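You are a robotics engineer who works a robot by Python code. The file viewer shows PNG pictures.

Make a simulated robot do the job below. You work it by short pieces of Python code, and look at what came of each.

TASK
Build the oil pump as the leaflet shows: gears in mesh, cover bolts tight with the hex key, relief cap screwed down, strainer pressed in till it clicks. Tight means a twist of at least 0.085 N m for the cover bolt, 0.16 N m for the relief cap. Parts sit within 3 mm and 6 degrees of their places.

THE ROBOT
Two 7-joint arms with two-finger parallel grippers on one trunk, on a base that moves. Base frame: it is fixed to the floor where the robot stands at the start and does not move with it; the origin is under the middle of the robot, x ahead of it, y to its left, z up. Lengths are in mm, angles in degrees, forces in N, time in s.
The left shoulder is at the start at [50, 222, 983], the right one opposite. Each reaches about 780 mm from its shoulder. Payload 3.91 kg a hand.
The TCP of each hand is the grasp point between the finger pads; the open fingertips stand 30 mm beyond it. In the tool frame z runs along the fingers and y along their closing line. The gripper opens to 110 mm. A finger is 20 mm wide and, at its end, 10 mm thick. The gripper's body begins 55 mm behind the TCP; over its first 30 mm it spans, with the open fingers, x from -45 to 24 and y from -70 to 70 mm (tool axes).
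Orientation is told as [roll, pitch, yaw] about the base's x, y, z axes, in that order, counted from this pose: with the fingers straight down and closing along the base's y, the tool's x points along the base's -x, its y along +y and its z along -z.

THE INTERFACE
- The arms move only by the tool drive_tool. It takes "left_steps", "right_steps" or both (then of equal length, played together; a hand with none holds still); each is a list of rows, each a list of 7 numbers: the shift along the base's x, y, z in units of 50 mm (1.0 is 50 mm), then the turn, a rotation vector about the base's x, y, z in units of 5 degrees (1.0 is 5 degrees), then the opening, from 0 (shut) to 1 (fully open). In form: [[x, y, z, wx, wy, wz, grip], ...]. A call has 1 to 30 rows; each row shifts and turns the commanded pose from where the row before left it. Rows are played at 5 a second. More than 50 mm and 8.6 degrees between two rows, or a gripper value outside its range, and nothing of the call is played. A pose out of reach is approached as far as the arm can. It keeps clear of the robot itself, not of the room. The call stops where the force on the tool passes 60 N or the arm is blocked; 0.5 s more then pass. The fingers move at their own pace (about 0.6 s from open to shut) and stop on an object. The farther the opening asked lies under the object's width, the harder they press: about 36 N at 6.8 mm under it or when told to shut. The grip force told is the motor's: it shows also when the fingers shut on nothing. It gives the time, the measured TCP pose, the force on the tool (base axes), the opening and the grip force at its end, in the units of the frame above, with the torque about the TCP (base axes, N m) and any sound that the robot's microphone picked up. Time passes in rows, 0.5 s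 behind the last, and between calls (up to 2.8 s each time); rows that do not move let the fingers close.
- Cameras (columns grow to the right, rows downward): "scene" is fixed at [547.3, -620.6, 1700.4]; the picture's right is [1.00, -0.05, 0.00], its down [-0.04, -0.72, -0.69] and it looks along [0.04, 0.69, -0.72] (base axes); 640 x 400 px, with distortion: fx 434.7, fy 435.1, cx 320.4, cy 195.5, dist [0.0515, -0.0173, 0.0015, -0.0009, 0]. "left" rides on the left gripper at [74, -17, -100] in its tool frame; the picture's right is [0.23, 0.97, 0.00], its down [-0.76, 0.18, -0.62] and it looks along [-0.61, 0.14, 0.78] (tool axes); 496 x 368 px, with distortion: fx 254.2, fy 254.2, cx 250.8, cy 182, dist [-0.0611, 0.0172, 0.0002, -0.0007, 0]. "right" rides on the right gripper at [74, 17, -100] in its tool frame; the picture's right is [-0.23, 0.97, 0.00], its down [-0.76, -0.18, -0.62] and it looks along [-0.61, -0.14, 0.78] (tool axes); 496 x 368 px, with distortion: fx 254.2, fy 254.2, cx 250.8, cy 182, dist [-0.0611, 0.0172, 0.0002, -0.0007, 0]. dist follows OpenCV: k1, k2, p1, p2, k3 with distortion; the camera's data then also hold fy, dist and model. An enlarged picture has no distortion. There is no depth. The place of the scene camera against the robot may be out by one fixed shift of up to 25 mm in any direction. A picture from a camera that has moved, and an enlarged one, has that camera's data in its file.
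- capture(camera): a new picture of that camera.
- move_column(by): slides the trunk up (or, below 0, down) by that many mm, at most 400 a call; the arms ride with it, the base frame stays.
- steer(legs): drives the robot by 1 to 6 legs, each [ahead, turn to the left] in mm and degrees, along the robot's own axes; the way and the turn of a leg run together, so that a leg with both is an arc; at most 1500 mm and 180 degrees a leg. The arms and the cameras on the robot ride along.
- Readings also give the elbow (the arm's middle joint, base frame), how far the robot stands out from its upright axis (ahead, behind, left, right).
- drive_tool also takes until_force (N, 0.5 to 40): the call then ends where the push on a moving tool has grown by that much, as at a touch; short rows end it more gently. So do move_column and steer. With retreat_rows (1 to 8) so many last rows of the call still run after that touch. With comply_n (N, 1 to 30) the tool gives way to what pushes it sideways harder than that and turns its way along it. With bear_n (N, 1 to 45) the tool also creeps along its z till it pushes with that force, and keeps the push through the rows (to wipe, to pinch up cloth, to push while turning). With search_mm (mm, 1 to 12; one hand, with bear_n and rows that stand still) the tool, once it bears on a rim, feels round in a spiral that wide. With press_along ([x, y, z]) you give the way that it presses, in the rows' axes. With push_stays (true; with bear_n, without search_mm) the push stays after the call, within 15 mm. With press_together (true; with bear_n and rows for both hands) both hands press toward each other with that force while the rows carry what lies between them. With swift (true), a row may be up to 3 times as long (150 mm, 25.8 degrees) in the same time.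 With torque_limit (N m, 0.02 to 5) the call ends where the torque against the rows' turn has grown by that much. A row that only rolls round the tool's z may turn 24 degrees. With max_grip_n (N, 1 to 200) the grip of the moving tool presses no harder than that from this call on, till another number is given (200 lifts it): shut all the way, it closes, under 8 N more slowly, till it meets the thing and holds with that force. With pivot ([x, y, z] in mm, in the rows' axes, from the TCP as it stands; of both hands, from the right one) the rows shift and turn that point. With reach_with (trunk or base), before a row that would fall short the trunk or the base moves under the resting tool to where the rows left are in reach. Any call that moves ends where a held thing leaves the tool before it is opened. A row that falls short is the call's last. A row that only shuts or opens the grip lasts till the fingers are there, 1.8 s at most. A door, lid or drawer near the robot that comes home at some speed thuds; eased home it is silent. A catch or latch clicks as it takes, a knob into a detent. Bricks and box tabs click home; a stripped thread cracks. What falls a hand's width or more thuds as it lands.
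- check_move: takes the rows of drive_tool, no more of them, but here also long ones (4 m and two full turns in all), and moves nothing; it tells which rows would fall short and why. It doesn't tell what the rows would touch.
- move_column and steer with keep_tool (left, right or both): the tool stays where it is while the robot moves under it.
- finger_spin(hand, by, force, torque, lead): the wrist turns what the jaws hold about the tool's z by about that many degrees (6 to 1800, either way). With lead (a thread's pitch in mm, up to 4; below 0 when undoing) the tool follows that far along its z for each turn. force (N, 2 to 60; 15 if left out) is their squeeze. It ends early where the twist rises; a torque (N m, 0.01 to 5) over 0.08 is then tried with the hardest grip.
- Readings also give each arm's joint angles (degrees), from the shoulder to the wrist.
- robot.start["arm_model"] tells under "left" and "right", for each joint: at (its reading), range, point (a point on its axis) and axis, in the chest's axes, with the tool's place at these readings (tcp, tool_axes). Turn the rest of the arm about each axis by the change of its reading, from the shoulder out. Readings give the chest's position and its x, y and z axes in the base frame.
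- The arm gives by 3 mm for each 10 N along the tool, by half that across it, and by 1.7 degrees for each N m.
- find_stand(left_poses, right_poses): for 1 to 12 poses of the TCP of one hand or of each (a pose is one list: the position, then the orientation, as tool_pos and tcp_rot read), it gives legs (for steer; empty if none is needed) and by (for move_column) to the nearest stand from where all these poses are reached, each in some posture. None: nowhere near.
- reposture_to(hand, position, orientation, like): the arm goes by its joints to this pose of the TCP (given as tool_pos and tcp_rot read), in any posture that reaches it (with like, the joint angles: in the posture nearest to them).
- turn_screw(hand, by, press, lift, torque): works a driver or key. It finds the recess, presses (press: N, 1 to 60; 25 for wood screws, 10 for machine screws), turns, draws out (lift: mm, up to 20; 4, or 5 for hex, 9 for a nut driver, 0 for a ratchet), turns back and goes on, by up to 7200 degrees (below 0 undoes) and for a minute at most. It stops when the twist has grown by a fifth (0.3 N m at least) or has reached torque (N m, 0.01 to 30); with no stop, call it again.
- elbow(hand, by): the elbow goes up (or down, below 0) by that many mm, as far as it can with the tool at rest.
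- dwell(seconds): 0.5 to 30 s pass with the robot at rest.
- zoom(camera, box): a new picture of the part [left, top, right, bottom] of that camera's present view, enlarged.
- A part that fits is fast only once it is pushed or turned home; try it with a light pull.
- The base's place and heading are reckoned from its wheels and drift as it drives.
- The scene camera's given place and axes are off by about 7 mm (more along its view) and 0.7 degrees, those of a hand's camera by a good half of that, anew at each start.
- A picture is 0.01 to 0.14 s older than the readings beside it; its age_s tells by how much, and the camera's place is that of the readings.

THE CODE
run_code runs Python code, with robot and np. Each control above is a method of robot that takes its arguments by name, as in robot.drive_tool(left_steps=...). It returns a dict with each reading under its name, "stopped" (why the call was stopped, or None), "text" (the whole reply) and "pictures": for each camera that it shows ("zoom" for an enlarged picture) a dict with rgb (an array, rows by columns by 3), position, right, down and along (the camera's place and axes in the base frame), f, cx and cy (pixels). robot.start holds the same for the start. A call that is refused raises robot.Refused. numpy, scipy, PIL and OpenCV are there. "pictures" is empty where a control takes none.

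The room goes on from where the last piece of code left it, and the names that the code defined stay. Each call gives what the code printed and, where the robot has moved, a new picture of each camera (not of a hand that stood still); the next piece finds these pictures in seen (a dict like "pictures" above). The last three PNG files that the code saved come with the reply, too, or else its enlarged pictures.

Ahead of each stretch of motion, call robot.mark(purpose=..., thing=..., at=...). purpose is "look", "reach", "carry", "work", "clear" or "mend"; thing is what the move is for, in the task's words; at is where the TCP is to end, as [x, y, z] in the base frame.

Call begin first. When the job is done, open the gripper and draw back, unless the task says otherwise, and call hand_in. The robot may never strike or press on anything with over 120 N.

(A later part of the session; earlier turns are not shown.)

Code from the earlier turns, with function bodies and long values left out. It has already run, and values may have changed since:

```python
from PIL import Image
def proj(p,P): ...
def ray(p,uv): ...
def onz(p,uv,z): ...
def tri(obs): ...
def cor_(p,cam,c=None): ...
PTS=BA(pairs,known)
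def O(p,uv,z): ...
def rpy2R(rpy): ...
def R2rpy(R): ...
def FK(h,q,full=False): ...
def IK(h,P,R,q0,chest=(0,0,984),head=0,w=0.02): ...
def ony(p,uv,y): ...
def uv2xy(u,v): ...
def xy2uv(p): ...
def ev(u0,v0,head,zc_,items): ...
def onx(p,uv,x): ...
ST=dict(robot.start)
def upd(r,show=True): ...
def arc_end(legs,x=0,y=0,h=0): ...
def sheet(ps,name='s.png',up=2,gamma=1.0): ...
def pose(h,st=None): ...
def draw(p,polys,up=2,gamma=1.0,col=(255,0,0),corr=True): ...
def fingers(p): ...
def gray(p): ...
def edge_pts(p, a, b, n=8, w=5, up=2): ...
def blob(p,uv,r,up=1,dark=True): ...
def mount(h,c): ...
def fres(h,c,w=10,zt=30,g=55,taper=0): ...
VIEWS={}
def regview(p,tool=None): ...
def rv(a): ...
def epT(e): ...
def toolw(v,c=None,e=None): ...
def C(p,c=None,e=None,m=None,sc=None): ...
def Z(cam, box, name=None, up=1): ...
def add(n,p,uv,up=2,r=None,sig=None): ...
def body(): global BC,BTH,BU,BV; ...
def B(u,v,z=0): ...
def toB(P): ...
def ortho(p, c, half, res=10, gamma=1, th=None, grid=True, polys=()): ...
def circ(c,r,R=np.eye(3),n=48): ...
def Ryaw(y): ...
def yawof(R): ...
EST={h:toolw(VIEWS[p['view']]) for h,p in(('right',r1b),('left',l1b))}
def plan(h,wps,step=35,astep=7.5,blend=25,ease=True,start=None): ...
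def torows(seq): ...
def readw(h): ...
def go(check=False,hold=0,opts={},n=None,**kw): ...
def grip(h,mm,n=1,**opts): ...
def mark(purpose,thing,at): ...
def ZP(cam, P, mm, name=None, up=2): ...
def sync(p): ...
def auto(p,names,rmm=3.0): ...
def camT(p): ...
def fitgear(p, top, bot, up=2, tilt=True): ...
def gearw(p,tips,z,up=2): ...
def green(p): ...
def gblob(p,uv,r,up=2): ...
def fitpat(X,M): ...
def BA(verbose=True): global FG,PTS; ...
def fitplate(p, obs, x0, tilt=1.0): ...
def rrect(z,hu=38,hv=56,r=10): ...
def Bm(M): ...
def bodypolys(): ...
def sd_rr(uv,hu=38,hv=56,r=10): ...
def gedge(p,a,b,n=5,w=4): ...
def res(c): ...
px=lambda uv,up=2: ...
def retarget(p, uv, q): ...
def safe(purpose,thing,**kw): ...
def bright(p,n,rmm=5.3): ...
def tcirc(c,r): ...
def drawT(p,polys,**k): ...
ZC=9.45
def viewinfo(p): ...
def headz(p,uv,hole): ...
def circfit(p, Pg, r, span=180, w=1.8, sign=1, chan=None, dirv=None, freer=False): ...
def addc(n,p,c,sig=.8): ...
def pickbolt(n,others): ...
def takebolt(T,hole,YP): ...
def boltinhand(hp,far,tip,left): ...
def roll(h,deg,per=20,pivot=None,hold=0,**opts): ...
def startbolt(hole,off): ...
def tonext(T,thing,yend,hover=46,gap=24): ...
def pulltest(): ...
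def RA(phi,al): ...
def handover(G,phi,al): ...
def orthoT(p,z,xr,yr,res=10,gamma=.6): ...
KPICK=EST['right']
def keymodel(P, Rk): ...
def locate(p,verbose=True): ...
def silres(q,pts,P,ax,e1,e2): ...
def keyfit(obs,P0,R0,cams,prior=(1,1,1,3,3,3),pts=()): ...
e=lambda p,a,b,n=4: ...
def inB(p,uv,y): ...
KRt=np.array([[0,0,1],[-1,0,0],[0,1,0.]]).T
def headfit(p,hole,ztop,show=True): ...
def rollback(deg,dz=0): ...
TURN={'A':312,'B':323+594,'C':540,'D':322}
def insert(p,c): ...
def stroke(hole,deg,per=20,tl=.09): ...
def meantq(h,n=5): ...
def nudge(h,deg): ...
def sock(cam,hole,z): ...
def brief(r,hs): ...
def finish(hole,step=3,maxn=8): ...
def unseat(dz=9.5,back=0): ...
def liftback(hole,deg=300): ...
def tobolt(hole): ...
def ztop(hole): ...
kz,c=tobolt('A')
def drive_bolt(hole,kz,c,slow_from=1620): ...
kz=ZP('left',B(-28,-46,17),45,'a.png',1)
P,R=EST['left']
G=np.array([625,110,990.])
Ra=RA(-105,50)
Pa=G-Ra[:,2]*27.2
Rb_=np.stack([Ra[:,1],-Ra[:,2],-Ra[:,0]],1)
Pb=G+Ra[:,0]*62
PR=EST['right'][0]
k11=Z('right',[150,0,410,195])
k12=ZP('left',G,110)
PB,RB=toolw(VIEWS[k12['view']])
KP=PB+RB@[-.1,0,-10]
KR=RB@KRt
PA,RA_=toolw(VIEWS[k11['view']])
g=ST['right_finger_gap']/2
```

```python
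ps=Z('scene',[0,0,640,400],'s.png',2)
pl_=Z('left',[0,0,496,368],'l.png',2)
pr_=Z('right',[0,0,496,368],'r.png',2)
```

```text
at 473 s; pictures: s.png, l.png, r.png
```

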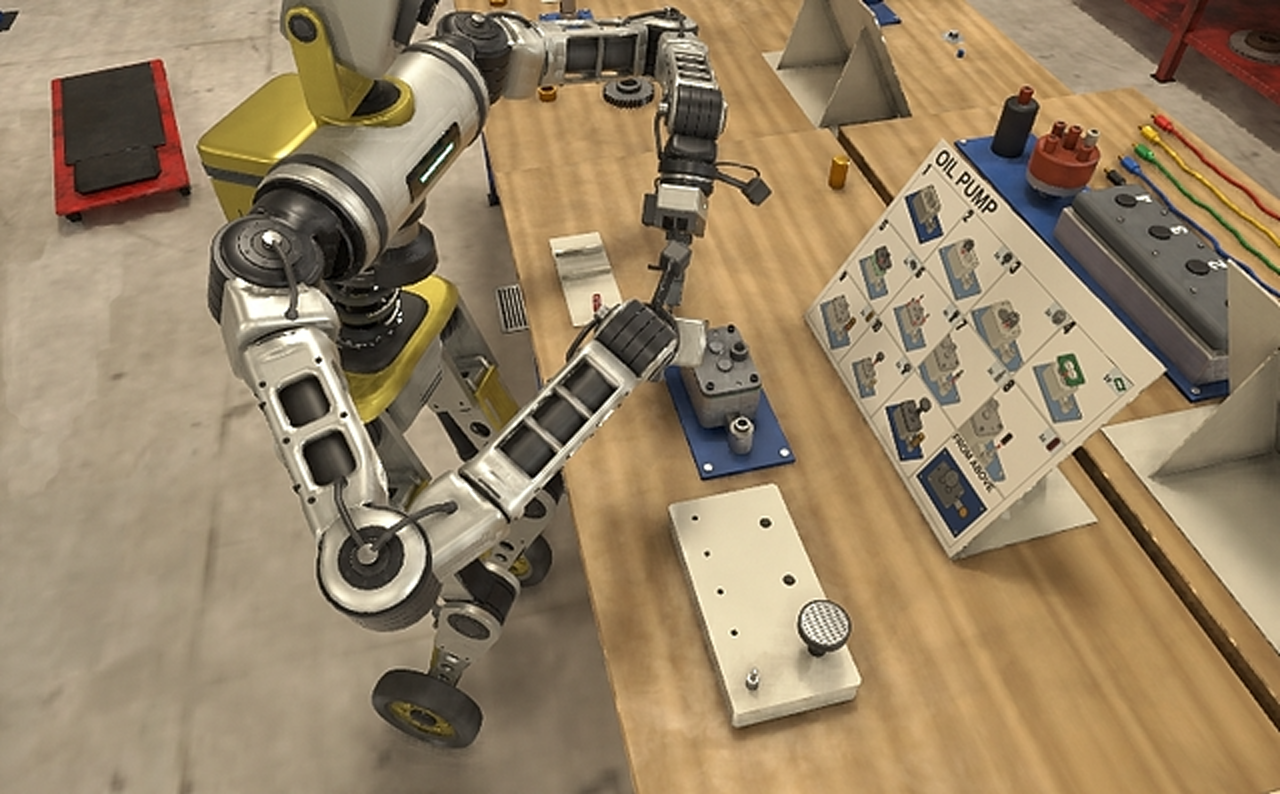

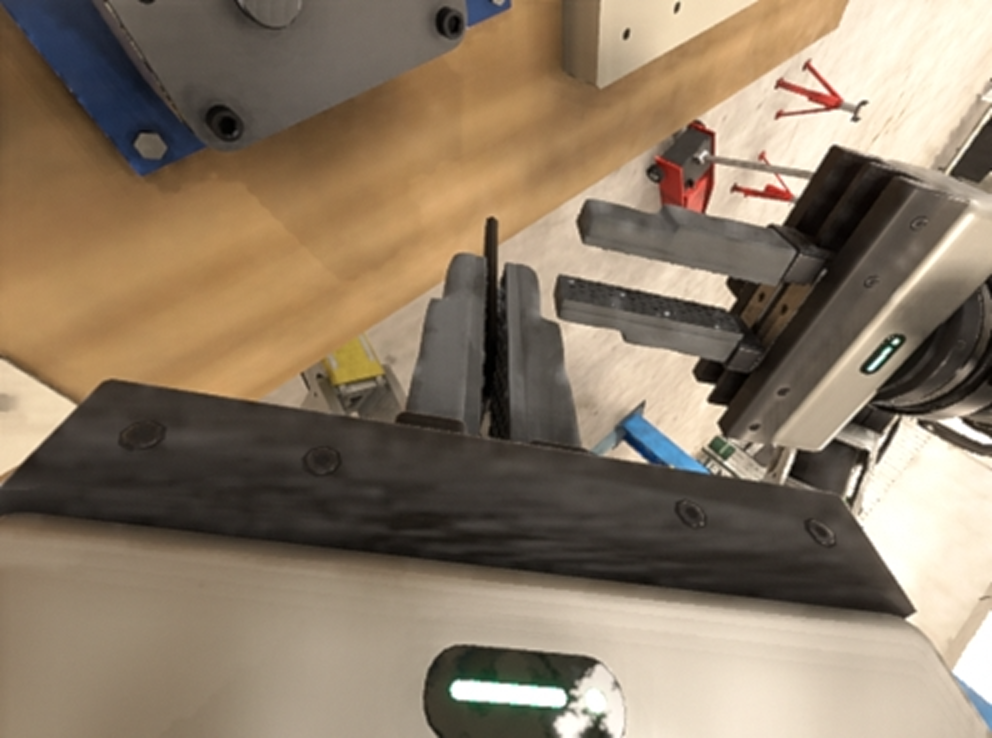

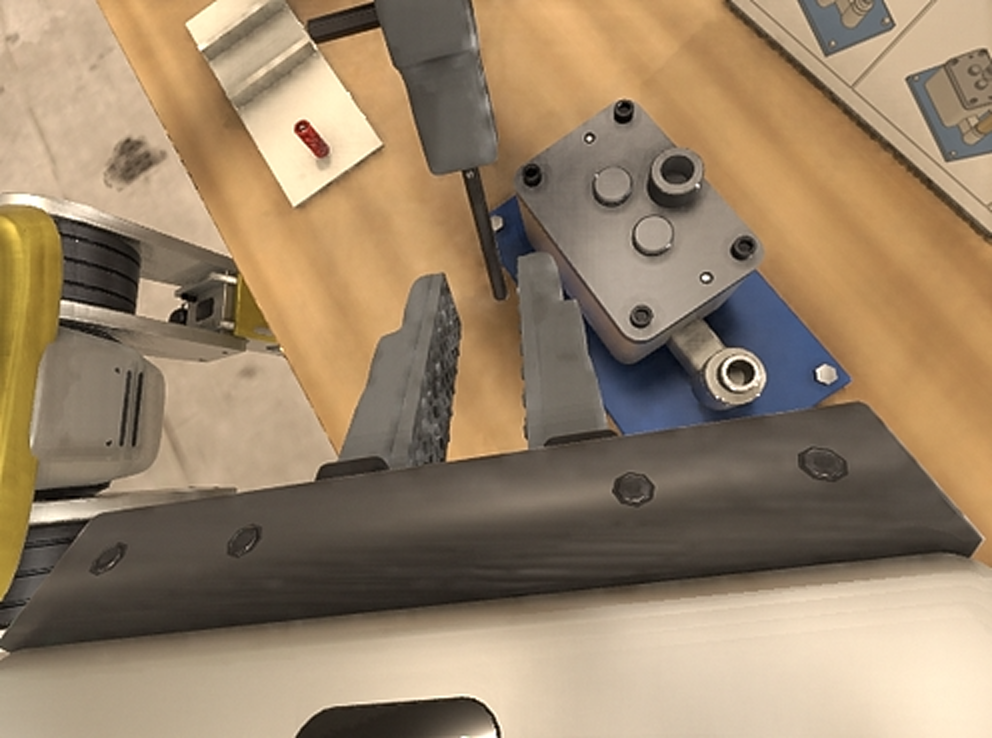

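```python
sync(k11)
P,R=EST['right']
print(R.T@(KP+KR[:,0]*72-P))
Pt=P+R@np.array([1.0,-0.1,33.3])
safe('reach','hex key',right=[(Pt,R,20)],step=12)
p=ZP('left',KP+KR[:,0]*65,90,'l.png'); k13=p
k14=ZP('right',KP+KR[:,0]*65,90,'r.png')
```

```text
[ 1.02 -0.1  58.79]
t 473.8 r B [-82.8 -23.6  95.2] rpy [   0.2   49.9 -104.5] gap 20.6 F [0.4, -0.2, 0.6] Tz 0.03 j7 -30.9
at 474 s; pictures: scene, right, l.png, r.png
```

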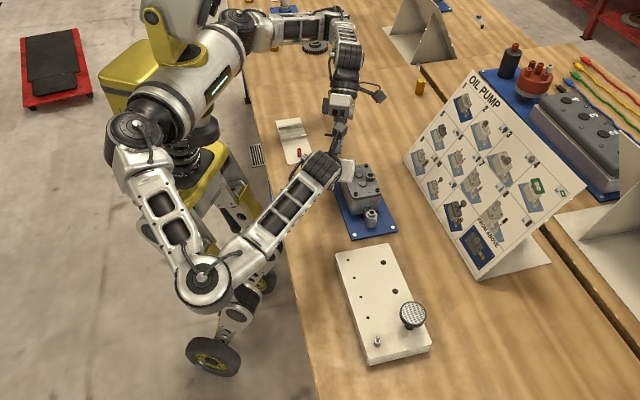

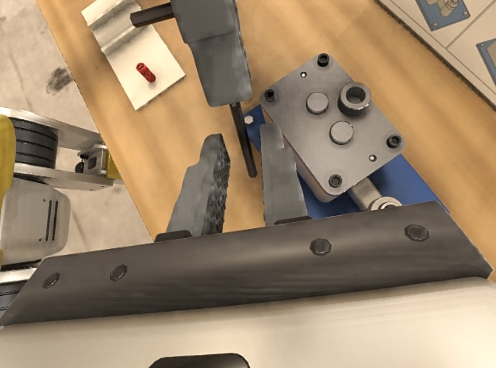

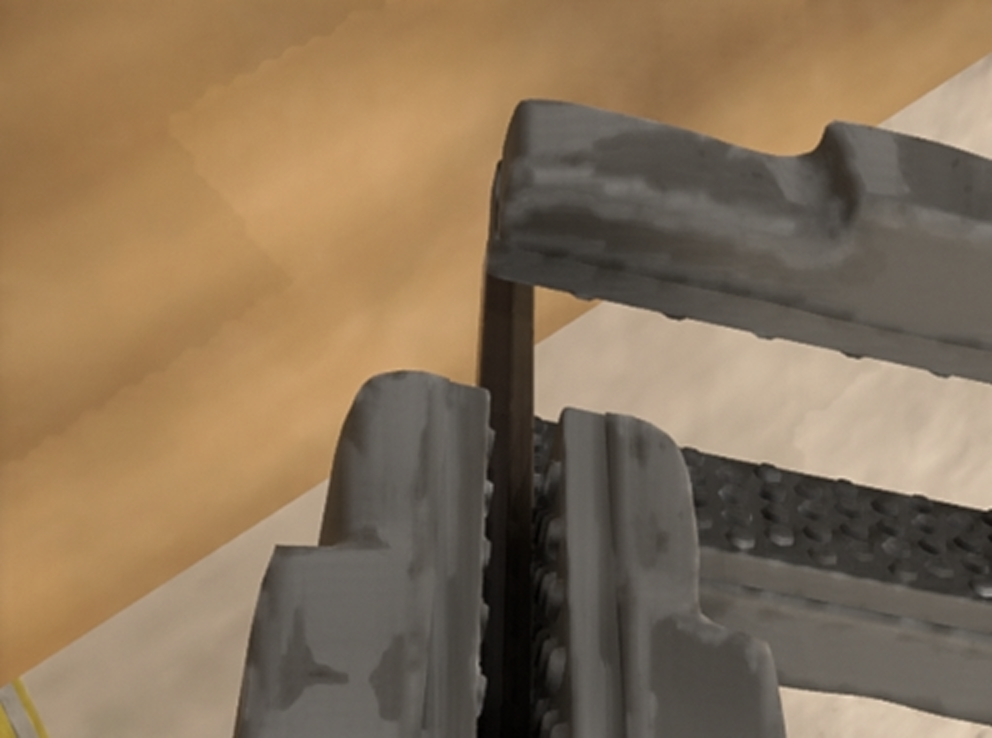

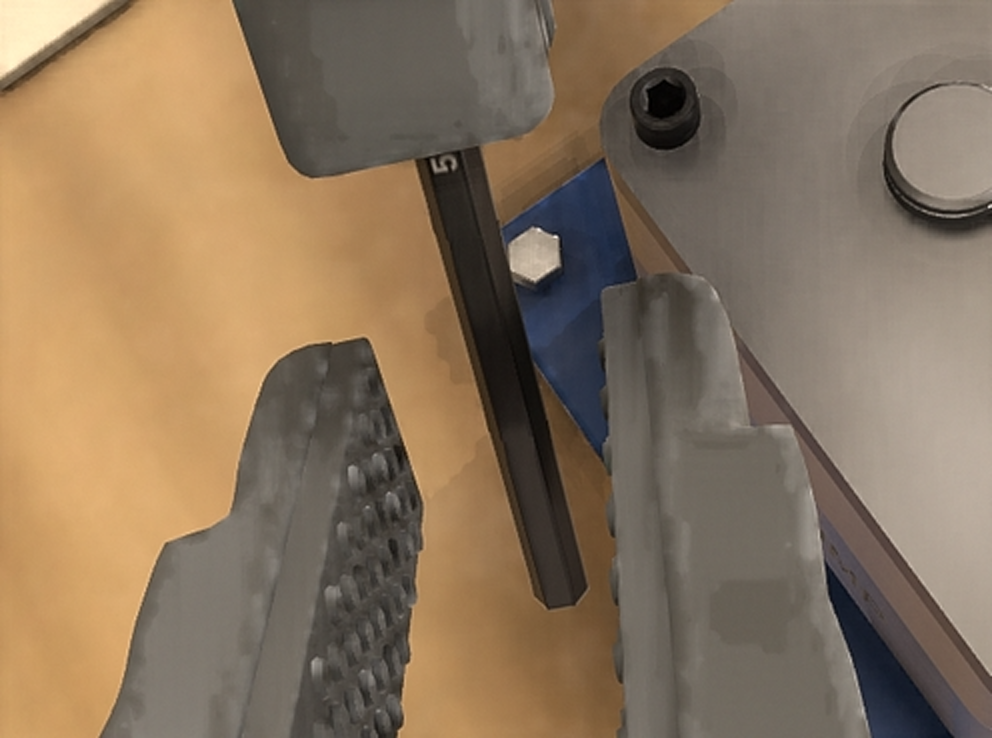

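```python
P,R=EST['right']
mark('reach','hex key',P+R[:,2]*1.0)
go(right=[(P+R[:,2]*1.0,R,12)],n=1)
r=grip('right',0,max_grip_n=25)
print(ST['left_wrist_force'],ST['right_wrist_force'],ST['right_finger_gap'],[ (k,v) for k,v in ST.items() if 'grip' in k or 'chest' in k])
k15=ZP('right',KP+KR[:,0]*65,90,'r.png')
S=PTS['spr']; print(toB(S))
Pl,Rl=EST['left']
for y in (60,100,130,165,200):
    print(y,end=' ')
    go(left=[(Pl,Rl,20),(Pl-Rl[:,2]*50,Rl,24),(S+[0,0,90],y,30),(S+[0,0,12],y,30)],check=True)
```

```text
t 474.4 r B [-82.7 -23.8  95.2] rpy [   0.2   49.9 -104.6] gap 13.7 F [0.6, 0.3, 1.0] Tz 0.0 j7 -30.9  
t 475.6 r B [-81.9 -24.2  94.1] rpy [   0.1   49.8 -104.9] gap 4.7 F [0.4, -1.6, -0.1] Tz -0.03 j7 -30.6  
[-0.8, 1.4, 1.3] [0.4, -1.6, -0.1] 4.7 [('chest position', [275.5, 219.8, 1179.2]), ('chest axes', [[0.9415, -0.3369, 0.0], [0.3369, 0.9415, 0.0], [0.0, 0.0, 1.0]])]
[-120.    199.01  -29.85]
60 19 rows: left hand would fall short: row 14, 15, 16, 17 (row 14: joint 4 at its end (1 is at the shoulder); short by 5.0 mm and 2.0 degrees; the last pose is in reach with the trunk moved by 50.0 mm; with reach_with the robot looks for a place from which the rows are in reach)
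100 15 rows: left hand would fall short: row 10, 11, 12, 13 (row 10: joint 4 at its end (1 is at the shoulder); short by 6.0 mm and 2.0 degrees; the last pose is in reach with the trunk moved by 50.0 mm; with reach_with the robot looks for a place from which the rows are in reach)
130 12 rows: left hand would fall short: row 8, 9, 10 (row 8: joint 4 at its end (1 is at the shoulder); short by 26.0 mm and 7.0 degrees; the last pose is in reach with the trunk moved by 50.0 mm; with reach_with the robot looks for a place from which the rows are in reach)
165 10 rows: left hand would fall short: row 6, 7, 8 (row 6: joint 4 at its end (1 is at the shoulder); short by 28.0 mm and 6.0 degrees; the last pose is in reach with the trunk moved by 50.0 mm; with reach_with the robot looks for a place from which the rows are in reach)
200 12 rows: left hand would fall short: row 7, 8, 9, 10 (row 7: joint 4 at its end (1 is at the shoulder); short by 27.0 mm and 7.0 degrees; the last pose is in reach with the trunk moved by 50.0 mm; with reach_with the robot looks for a place from which the rows are in reach)
at 476 s; pictures: scene, right, r.png
```

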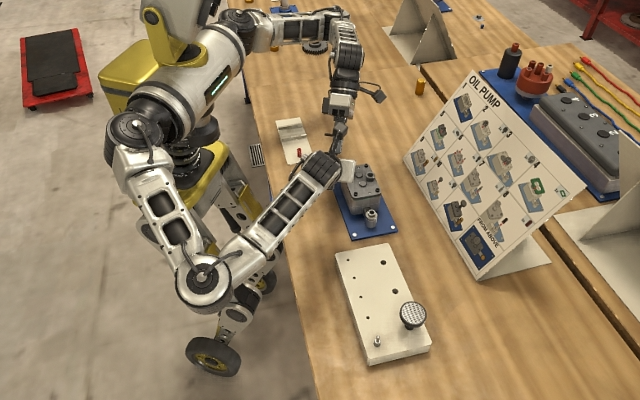

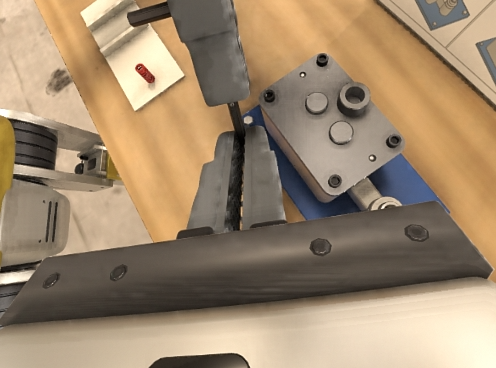

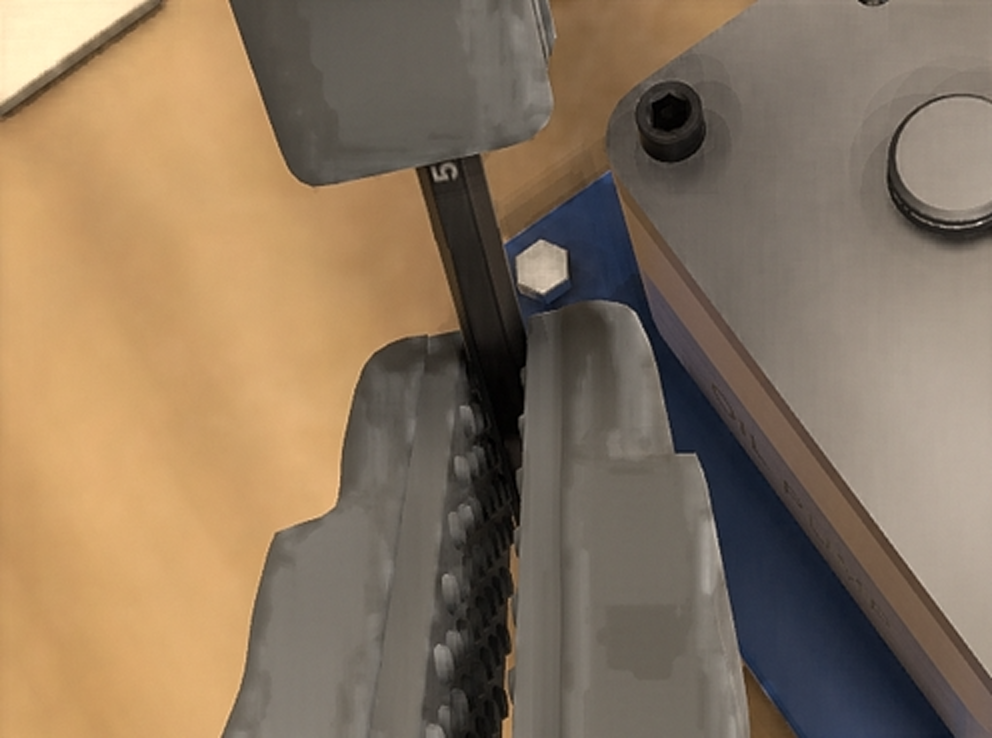

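```python
print(ST['text'])
for uv in [(470,110),(520,300),(580,560),(635,790)]:
    print(toB(O(ps,uv,850.3)))
Pl,Rl=EST['left']
for y in (60,100,130,165):
  for hz in (45,60):
    print(y,hz,end=' ')
    go(left=[(Pl,Rl,20),(Pl-Rl[:,2]*50,Rl,24),(B(-70,160,80),y,30),(S+[0,0,hz],y,30),(S+[0,0,12],y,30)],check=True)
```

```text
time: 475.6
left_tool_pos: [636.4, 156.1, 1037.8]
left_tcp_rot: [40.0, 0.2, 165.8]
left_wrist_force: [-0.8, 1.4, 1.3]
left_mean force: [-0.55, 0.51, 0.29]
left_torque: [0.08, -0.01, -0.01]
left_finger_gap: 4.2
left_grasp_force: 36.0
left_joint angles: [71.7, 51.7, -68.4, 125.8, -85.9, 63.2, 75.5]
left_elbow: [652.2, 558.2, 1123.0]
right_tool_pos: [621.9, 98.2, 1006.5]
right_tcp_rot: [0.1, 49.8, -103.9]
right_wrist_force: [0.4, -1.6, -0.1]
right_mean force: [0.61, -0.92, 0.12]
right_torque: [0.01, 0.02, -0.03]
right_finger_gap: 4.7
right_grasp_force: 21.4
right_joint angles: [63.2, 40.4, -68.5, 115.8, -83.5, 57.0, -30.6]
right_elbow: [391.9, -245.0, 1075.3]
right joints allow a turn about the tool's z of: [290.0, -140.0]
trunk travel left (down, up): [-421.0, 62.0]
robot x, y, heading: [275.2, 220.0, -19.7]
stands out: [454.0, 293.0, 510.0, 468.0]
chest position: [275.5, 219.8, 1179.2]
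chest axes: [[0.9415, -0.3369, 0.0], [0.3369, 0.9415, 0.0], [0.0, 0.0, 1.0]]
[466.01 286.53 -62.08]
[ 250.46 -371.43  -62.08]
[ 103.45 -780.18  -62.08]
[  35.74 -975.02  -62.08]
60 45 20 rows: left hand would fall short: row 17, 18, 19 (row 17: joint 4 at its end (1 is at the shoulder); short by 9.0 mm and 1.0 degrees; the last pose is in reach with the trunk moved by 50.0 mm; with reach_with the robot looks for a place from which the rows are in reach)
60 60 20 rows: left hand would fall short: row 17, 18 (row 17: joint 4 at its end (1 is at the shoulder); short by 16.0 mm and 1.0 degrees; the last pose is in reach with the trunk moved by 50.0 mm; with reach_with the robot looks for a place from which the rows are in reach)
100 45 16 rows: left hand would fall short: row 13, 14, 15 (row 13: joint 4 at its end (1 is at the shoulder); short by 12.0 mm and 0.0 degrees; the last pose is in reach with the trunk moved by 50.0 mm; with reach_with the robot looks for a place from which the rows are in reach)
100 60 16 rows: left hand would fall short: row 13, 14 (row 13: joint 4 at its end (1 is at the shoulder); short by 20.0 mm and 0.0 degrees; the last pose is in reach with the trunk moved by 50.0 mm; with reach_with the robot looks for a place from which the rows are in reach)
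130 45 13 rows: left hand would fall short: row 10, 11, 12 (row 10: joint 4 at its end (1 is at the shoulder); short by 12.0 mm and 0.0 degrees; the last pose is in reach with the trunk moved by 50.0 mm; with reach_with the robot looks for a place from which the rows are in reach)
130 60 13 rows: left hand would fall short: row 10, 11 (row 10: joint 4 at its end (1 is at the shoulder); short by 20.0 mm and 0.0 degrees; the last pose is in reach with the trunk moved by 50.0 mm; with reach_with the robot looks for a place from which the rows are in reach)
165 45 11 rows: left hand would fall short: row 8, 9, 10 (row 8: joint 4 at its end (1 is at the shoulder); short by 11.0 mm and 0.0 degrees; the last pose is in reach with the trunk moved by 50.0 mm; with reach_with the robot looks for a place from which the rows are in reach)
165 60 11 rows: left hand would fall short: row 8, 9 (row 8: joint 4 at its end (1 is at the shoulder); short by 18.0 mm and 0.0 degrees; the last pose is in reach with the trunk moved by 50.0 mm; with reach_with the robot looks for a place from which the rows are in reach)
at 476 s; pictures: scene
```

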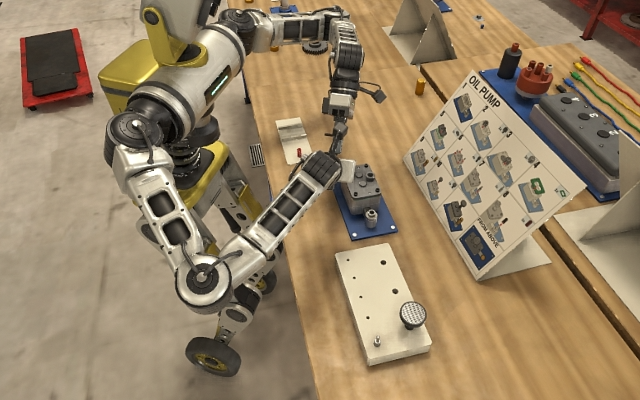

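```python
for uv in [(470,110),(520,300),(580,560),(635,790)]:
    print(toB(O(ps,px(uv),850.3)))
p=Z('scene',[410,150,530,285],'a.png',2)
p=Z('right',[380,0,496,87],'b.png',2)
p=ZP('right',S-[0,0,15],60,'c.png')
```

```text
[-239.56  827.92  -62.08]
[-225.91  255.93  -62.08]
[-224.13 -202.72  -62.08]
[-221.4  -458.79  -62.08]
at 476 s; pictures: a.png, b.png, c.png
```

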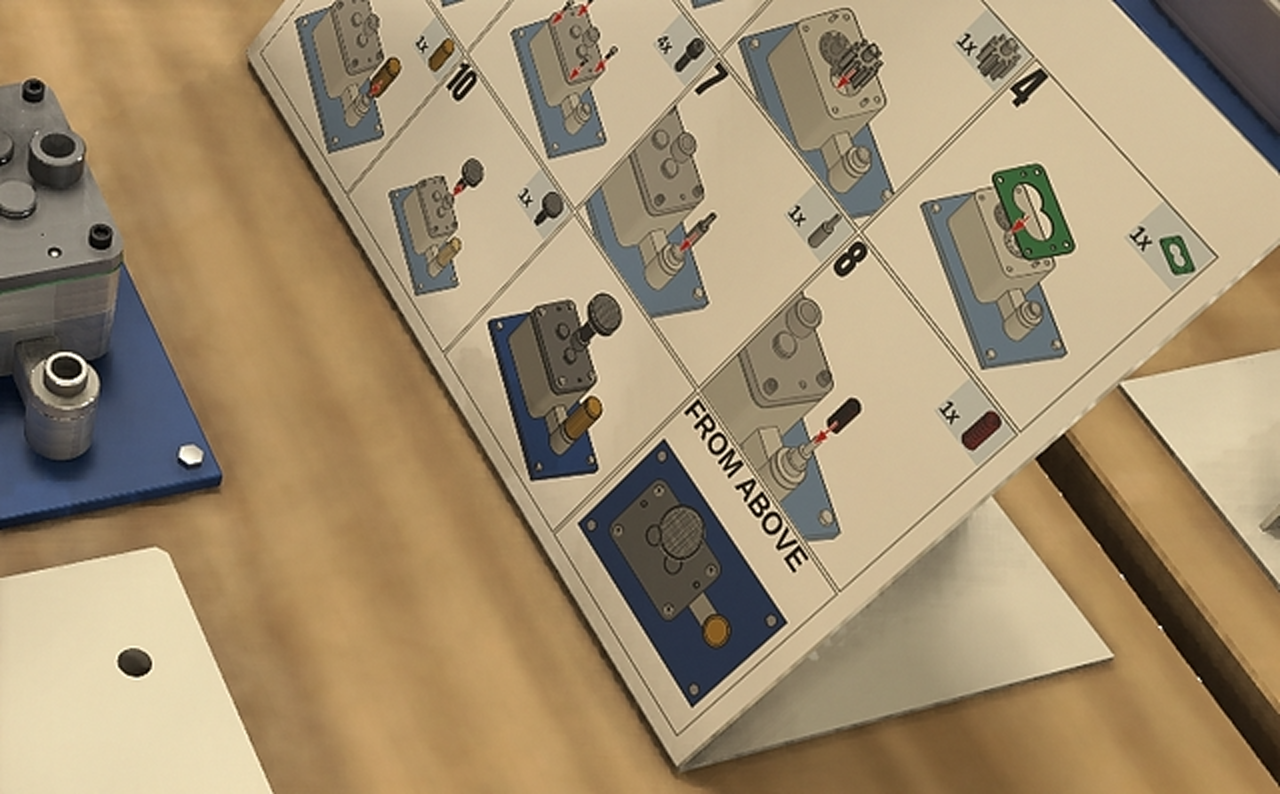

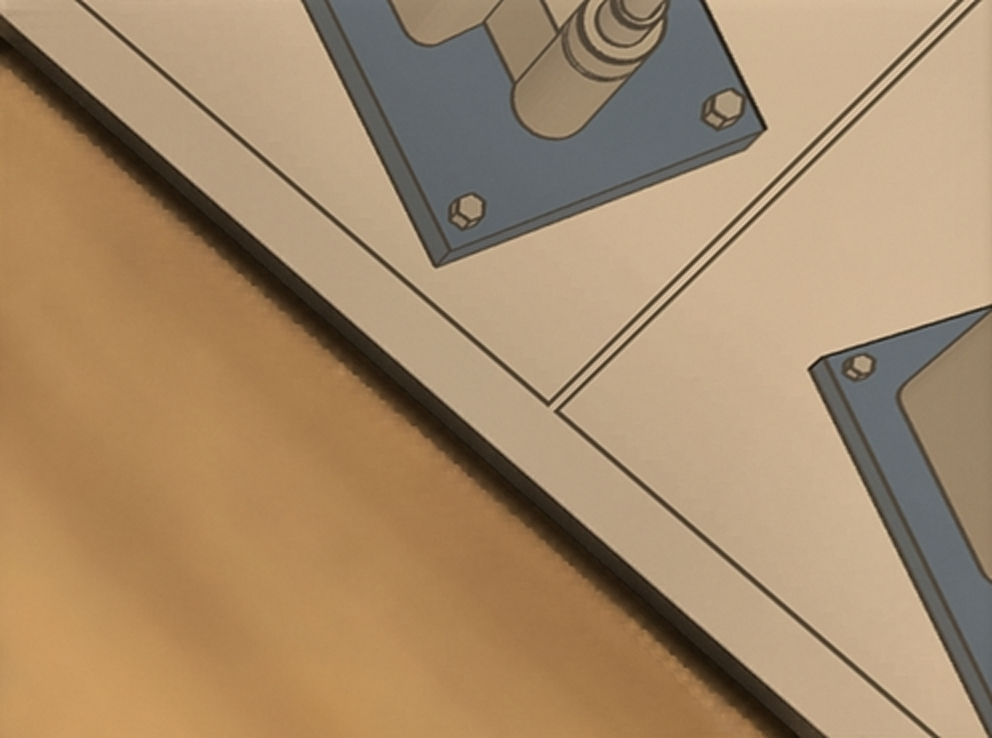

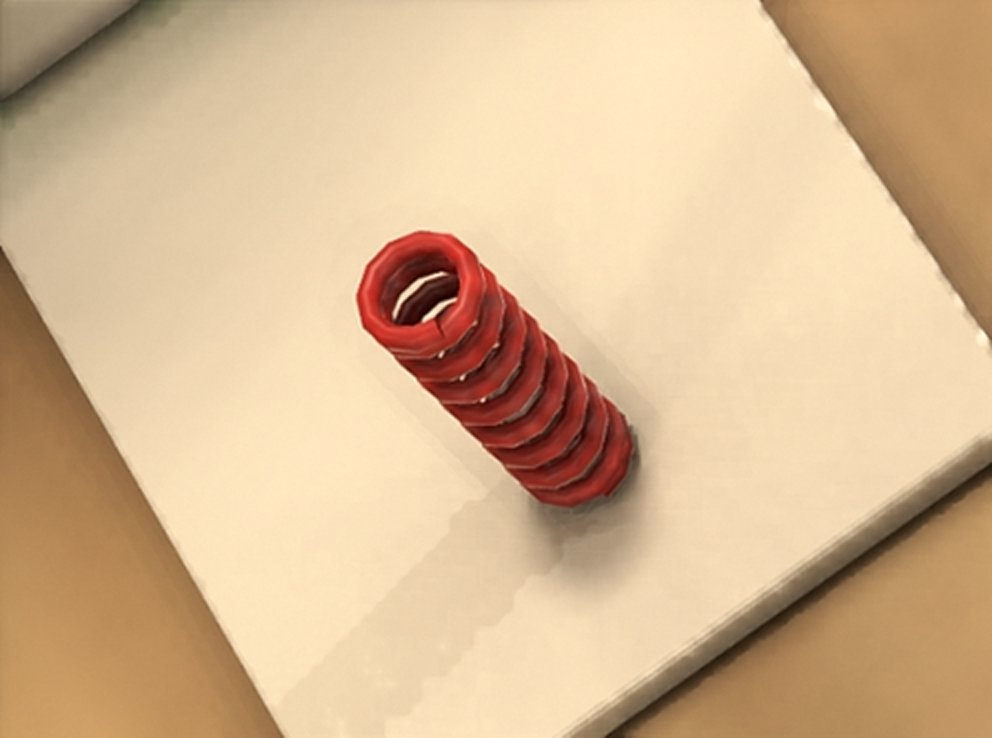

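```python
Pl,Rl=EST['left']
mark('clear','hex key',Pl-Rl[:,2]*60)
grip('left',22)
go(left=[(Pl-Rl[:,2]*60,Rl,24)],step=25)
print(ST['right_finger_gap'],ST['right_grasp_force'])
Pr,Rr=EST['right']
KH=KPICK[0]+[0,0,25]
kw=dict(left=[(B(90,320,110),125,40)],right=[(KH+[0,0,55],KPICK[1],0),(KH,KPICK[1],0)])
go(check=True,**kw)
k16=Z('right',[130,40,370,218],'r.png',2)
```

```text
t 476.2 l B [-56.4  29.9 125.5] rpy [ 40.    0.2 164.8] gap 22.4 F [-0.5, 0.4, -0.1] Tz -0.01 j7 75.5  
t 477.6 l B [-39.9  64.6 169.6] rpy [ 40.    0.2 164.9] gap 23.4 F [-0.7, 0.2, -0.6] Tz -0.01 j7 71.6  
4.7 21.9
11 rows: every row is in reach
at 478 s; pictures: scene, left, r.png
```

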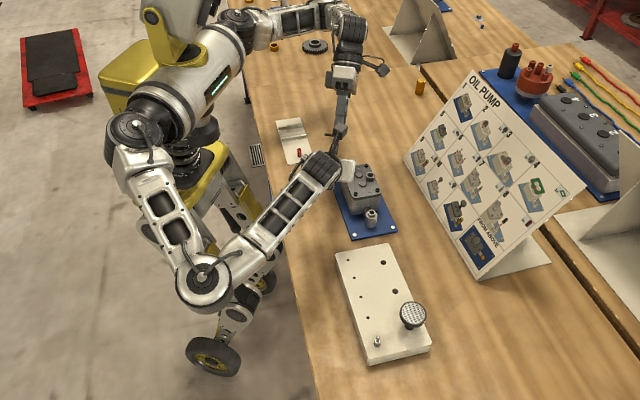

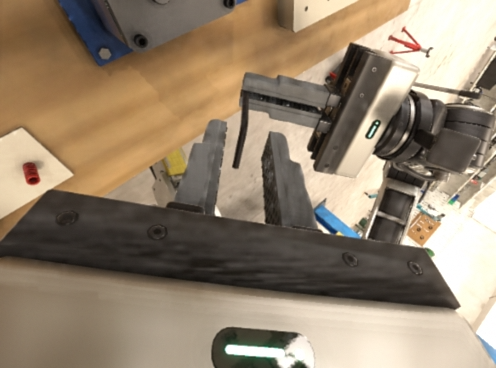

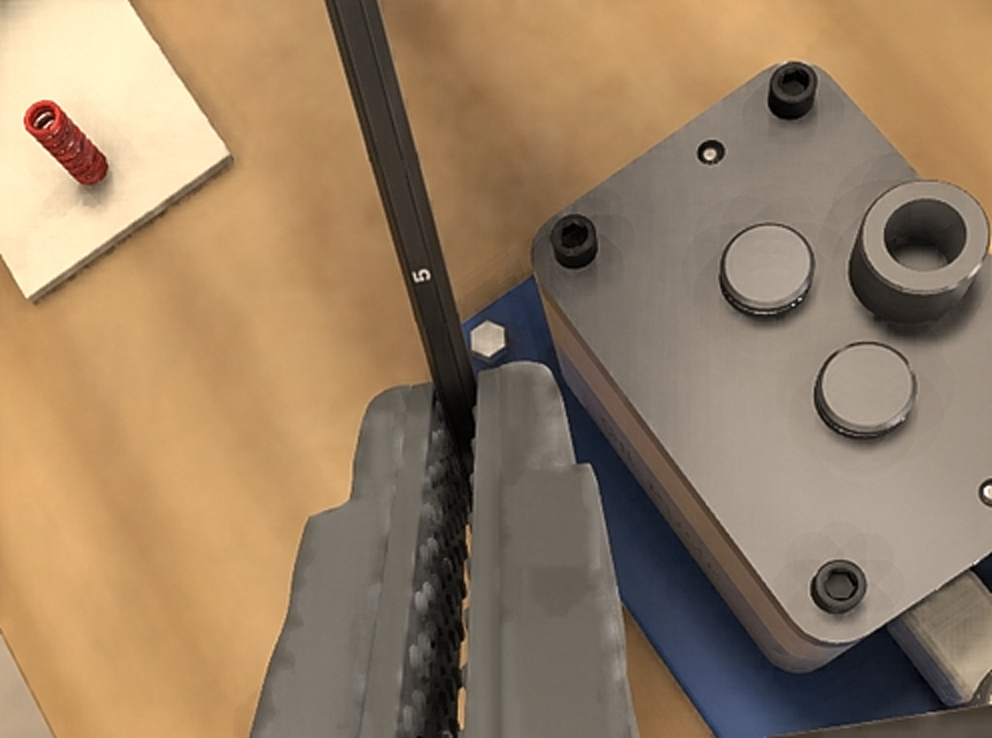

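```python
safe('carry','hex key',**kw)
k17=Z('right',[130,40,370,218],'r.png',2)
pp=ZP('scene',KPICK[0],300,'s.png')
```

```text
t 480.2 l B [ 90.7 320.9 109.7] rpy [  0.1   0.1 124.6] gap 39.4 F [0.2, -0.8, -0.1] Tz 0.02 j7 -3.6  
t 480.2 r B [-121.1  -27.8   -7.9] rpy [  0.    0.4 -64.9] gap 4.7 F [0.0, 0.1, 0.2] Tz -0.01 j7 -43.7
at 480 s; pictures: scene, right, left, r.png, s.png
```

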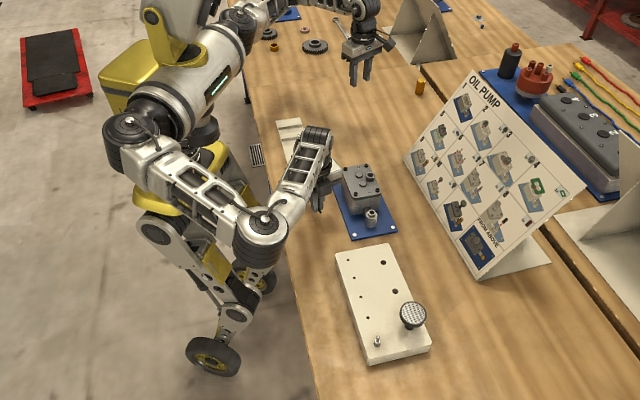

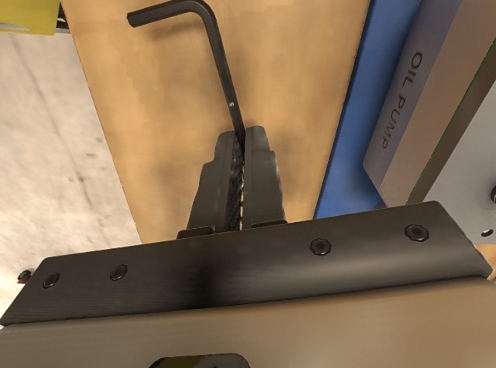

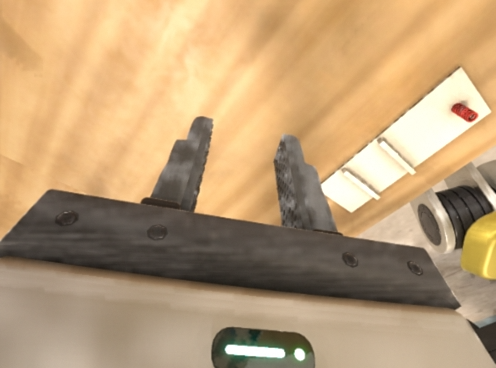

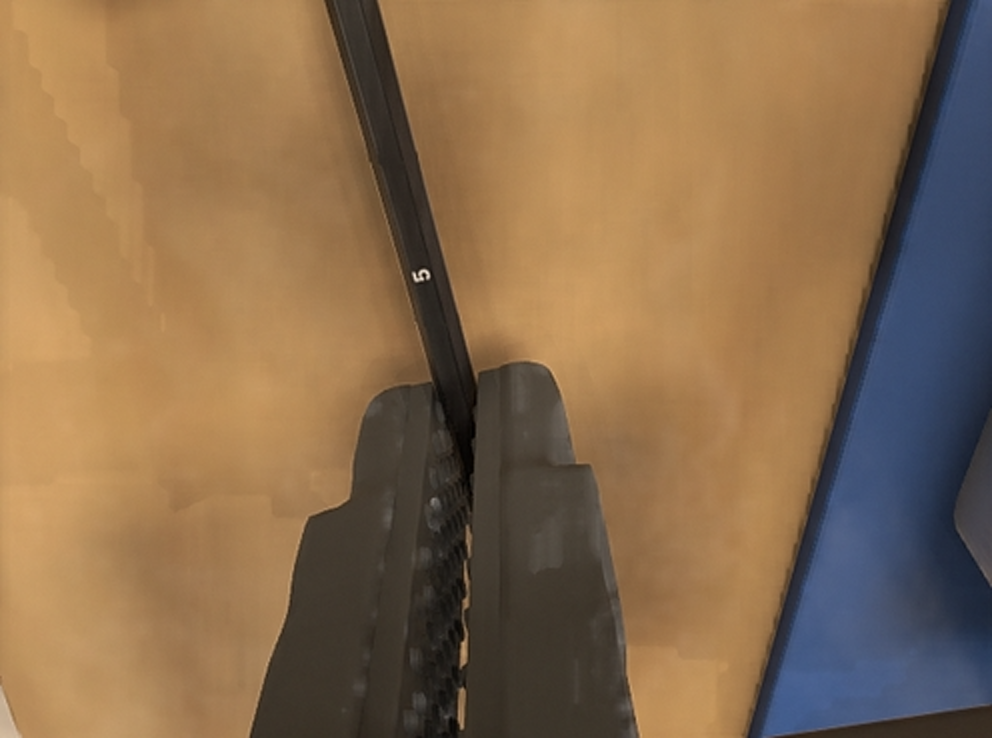

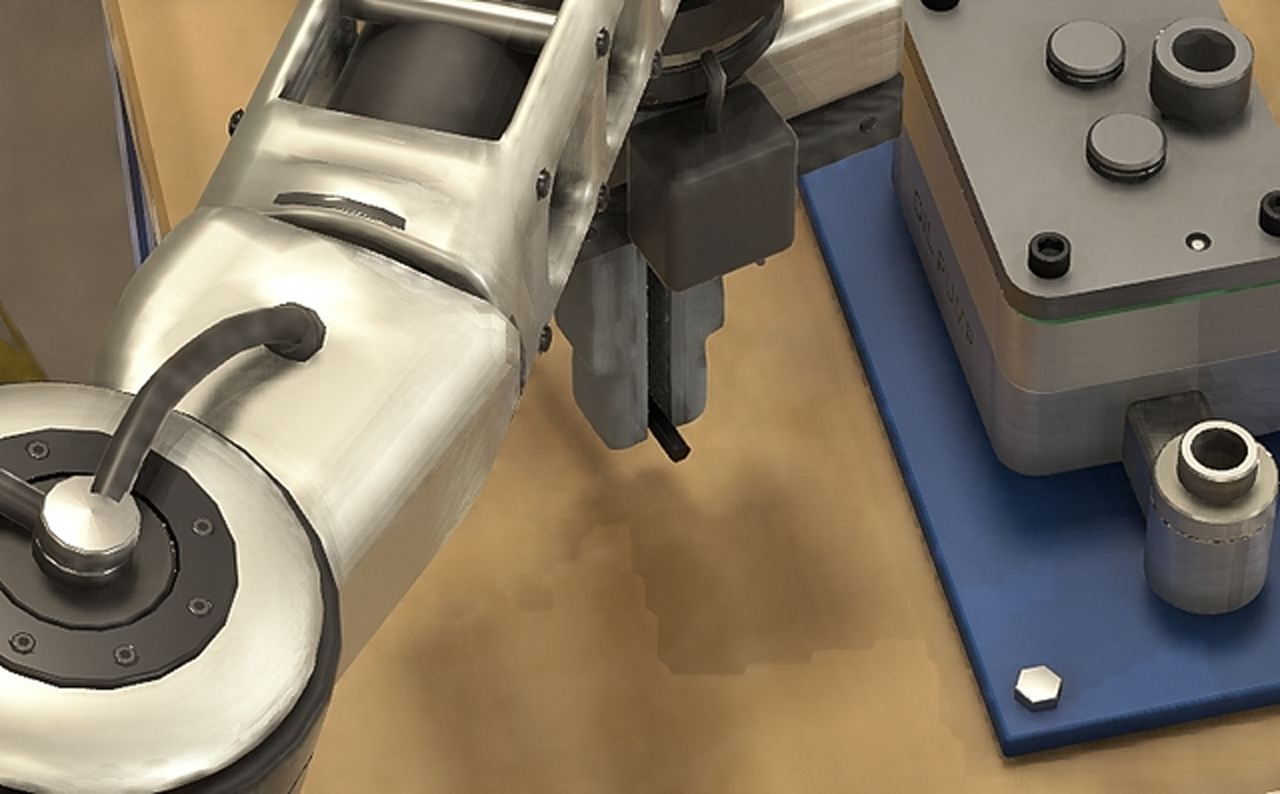

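```python
mark('carry','hex key',KPICK[0])
go(right=[(KPICK[0]+[0,0,5],KPICK[1],0)],step=12)
r=go(right=[(KPICK[0]+[0,0,-1.5],KPICK[1],0)],step=1.7,ease=False,opts=dict(until_force=2.5))
P,R=EST['right']
mark('clear','hex key',P+[0,0,40])
grip('right',18)
go(right=[(P+[0,0,45],R,20)],step=25)
k18=Z('right',[0,0,496,368],'r.png',2)
PL=PTS['pl']
go(right=[(P+[0,-60,100],-55,20),(PL+[0,0,70],-35,20),(PL+[0,0,52],-35,20)],check=True)
```

```text
t 481.3 r B [-120.9  -26.2  -24.6] rpy [ -0.    0.5 -64.9] gap 4.7 F [-0.4, -0.5, -0.4] Tz -0.02 j7 -44.3  
t 482.4 r B [-120.2  -27.1  -32.6] rpy [ -0.    0.5 -64.9] gap 4.7 F [0.3, -0.2, 0.2] Tz -0.03 j7 -44.4  
t 483.0 r B [-121.   -25.8  -31.8] rpy [  0.    0.4 -64.9] gap 18.6 F [0.1, 0.6, 0.7] Tz -0.03 j7 -44.2  
t 484.4 r B [-121.8  -27.3   12.1] rpy [ -0.    0.5 -64.9] gap 19.7 F [-0.1, 1.2, -0.8] Tz 0.0 j7 -43.1  
13 rows: every row is in reach
at 484 s; pictures: scene, right, r.png
```

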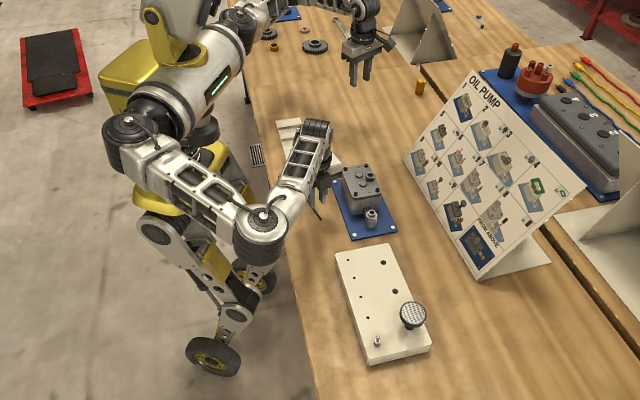

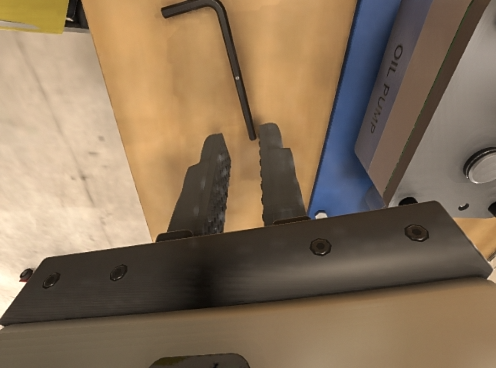

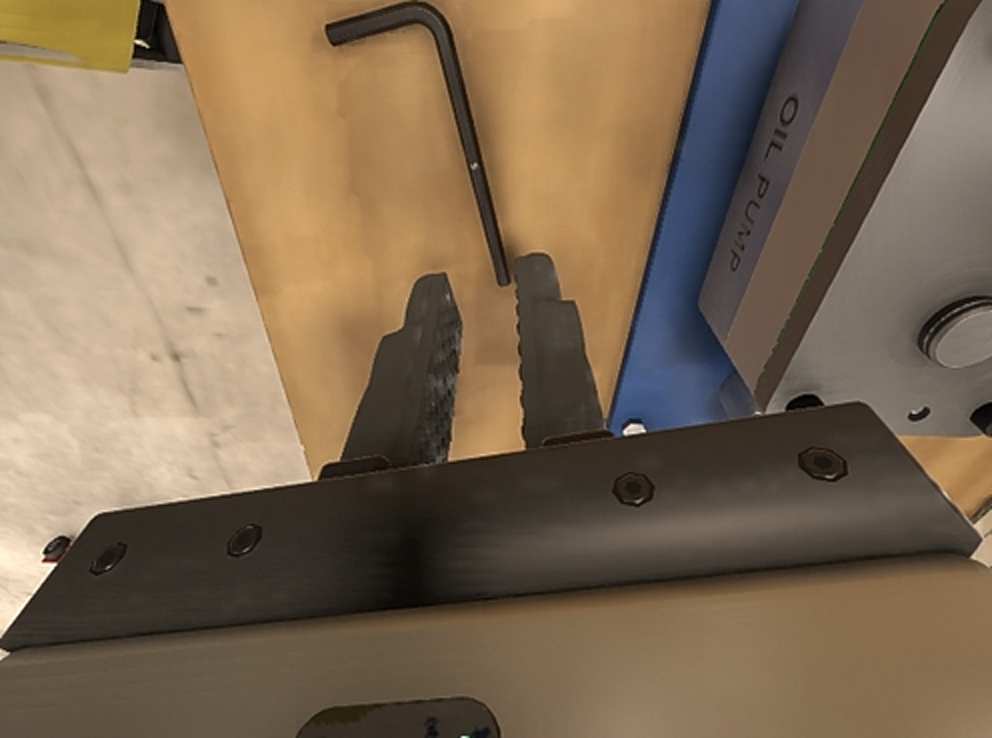

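```python
s_pl=ZP('scene',PL-[0,0,15],140,'s.png')
safe('reach','plunger',right=[(P+[0,-60,100],-55,20),(PL+[0,0,75],-35,20),(PL+[0,0,50],-35,20)])
q1=ZP('right',PL-[0,0,10],70)
Image.fromarray(draw(q1,[PL[None]])).save('r.png')
```

```text
t 487.7 r B [ -88.4 -400.3   51.7] rpy [  0.3   0.3 -35.2] gap 19.7 F [-0.3, -0.6, 0.3] Tz 0.01 j7 -144.0
at 488 s; pictures: scene, right, s.png, r.png
```

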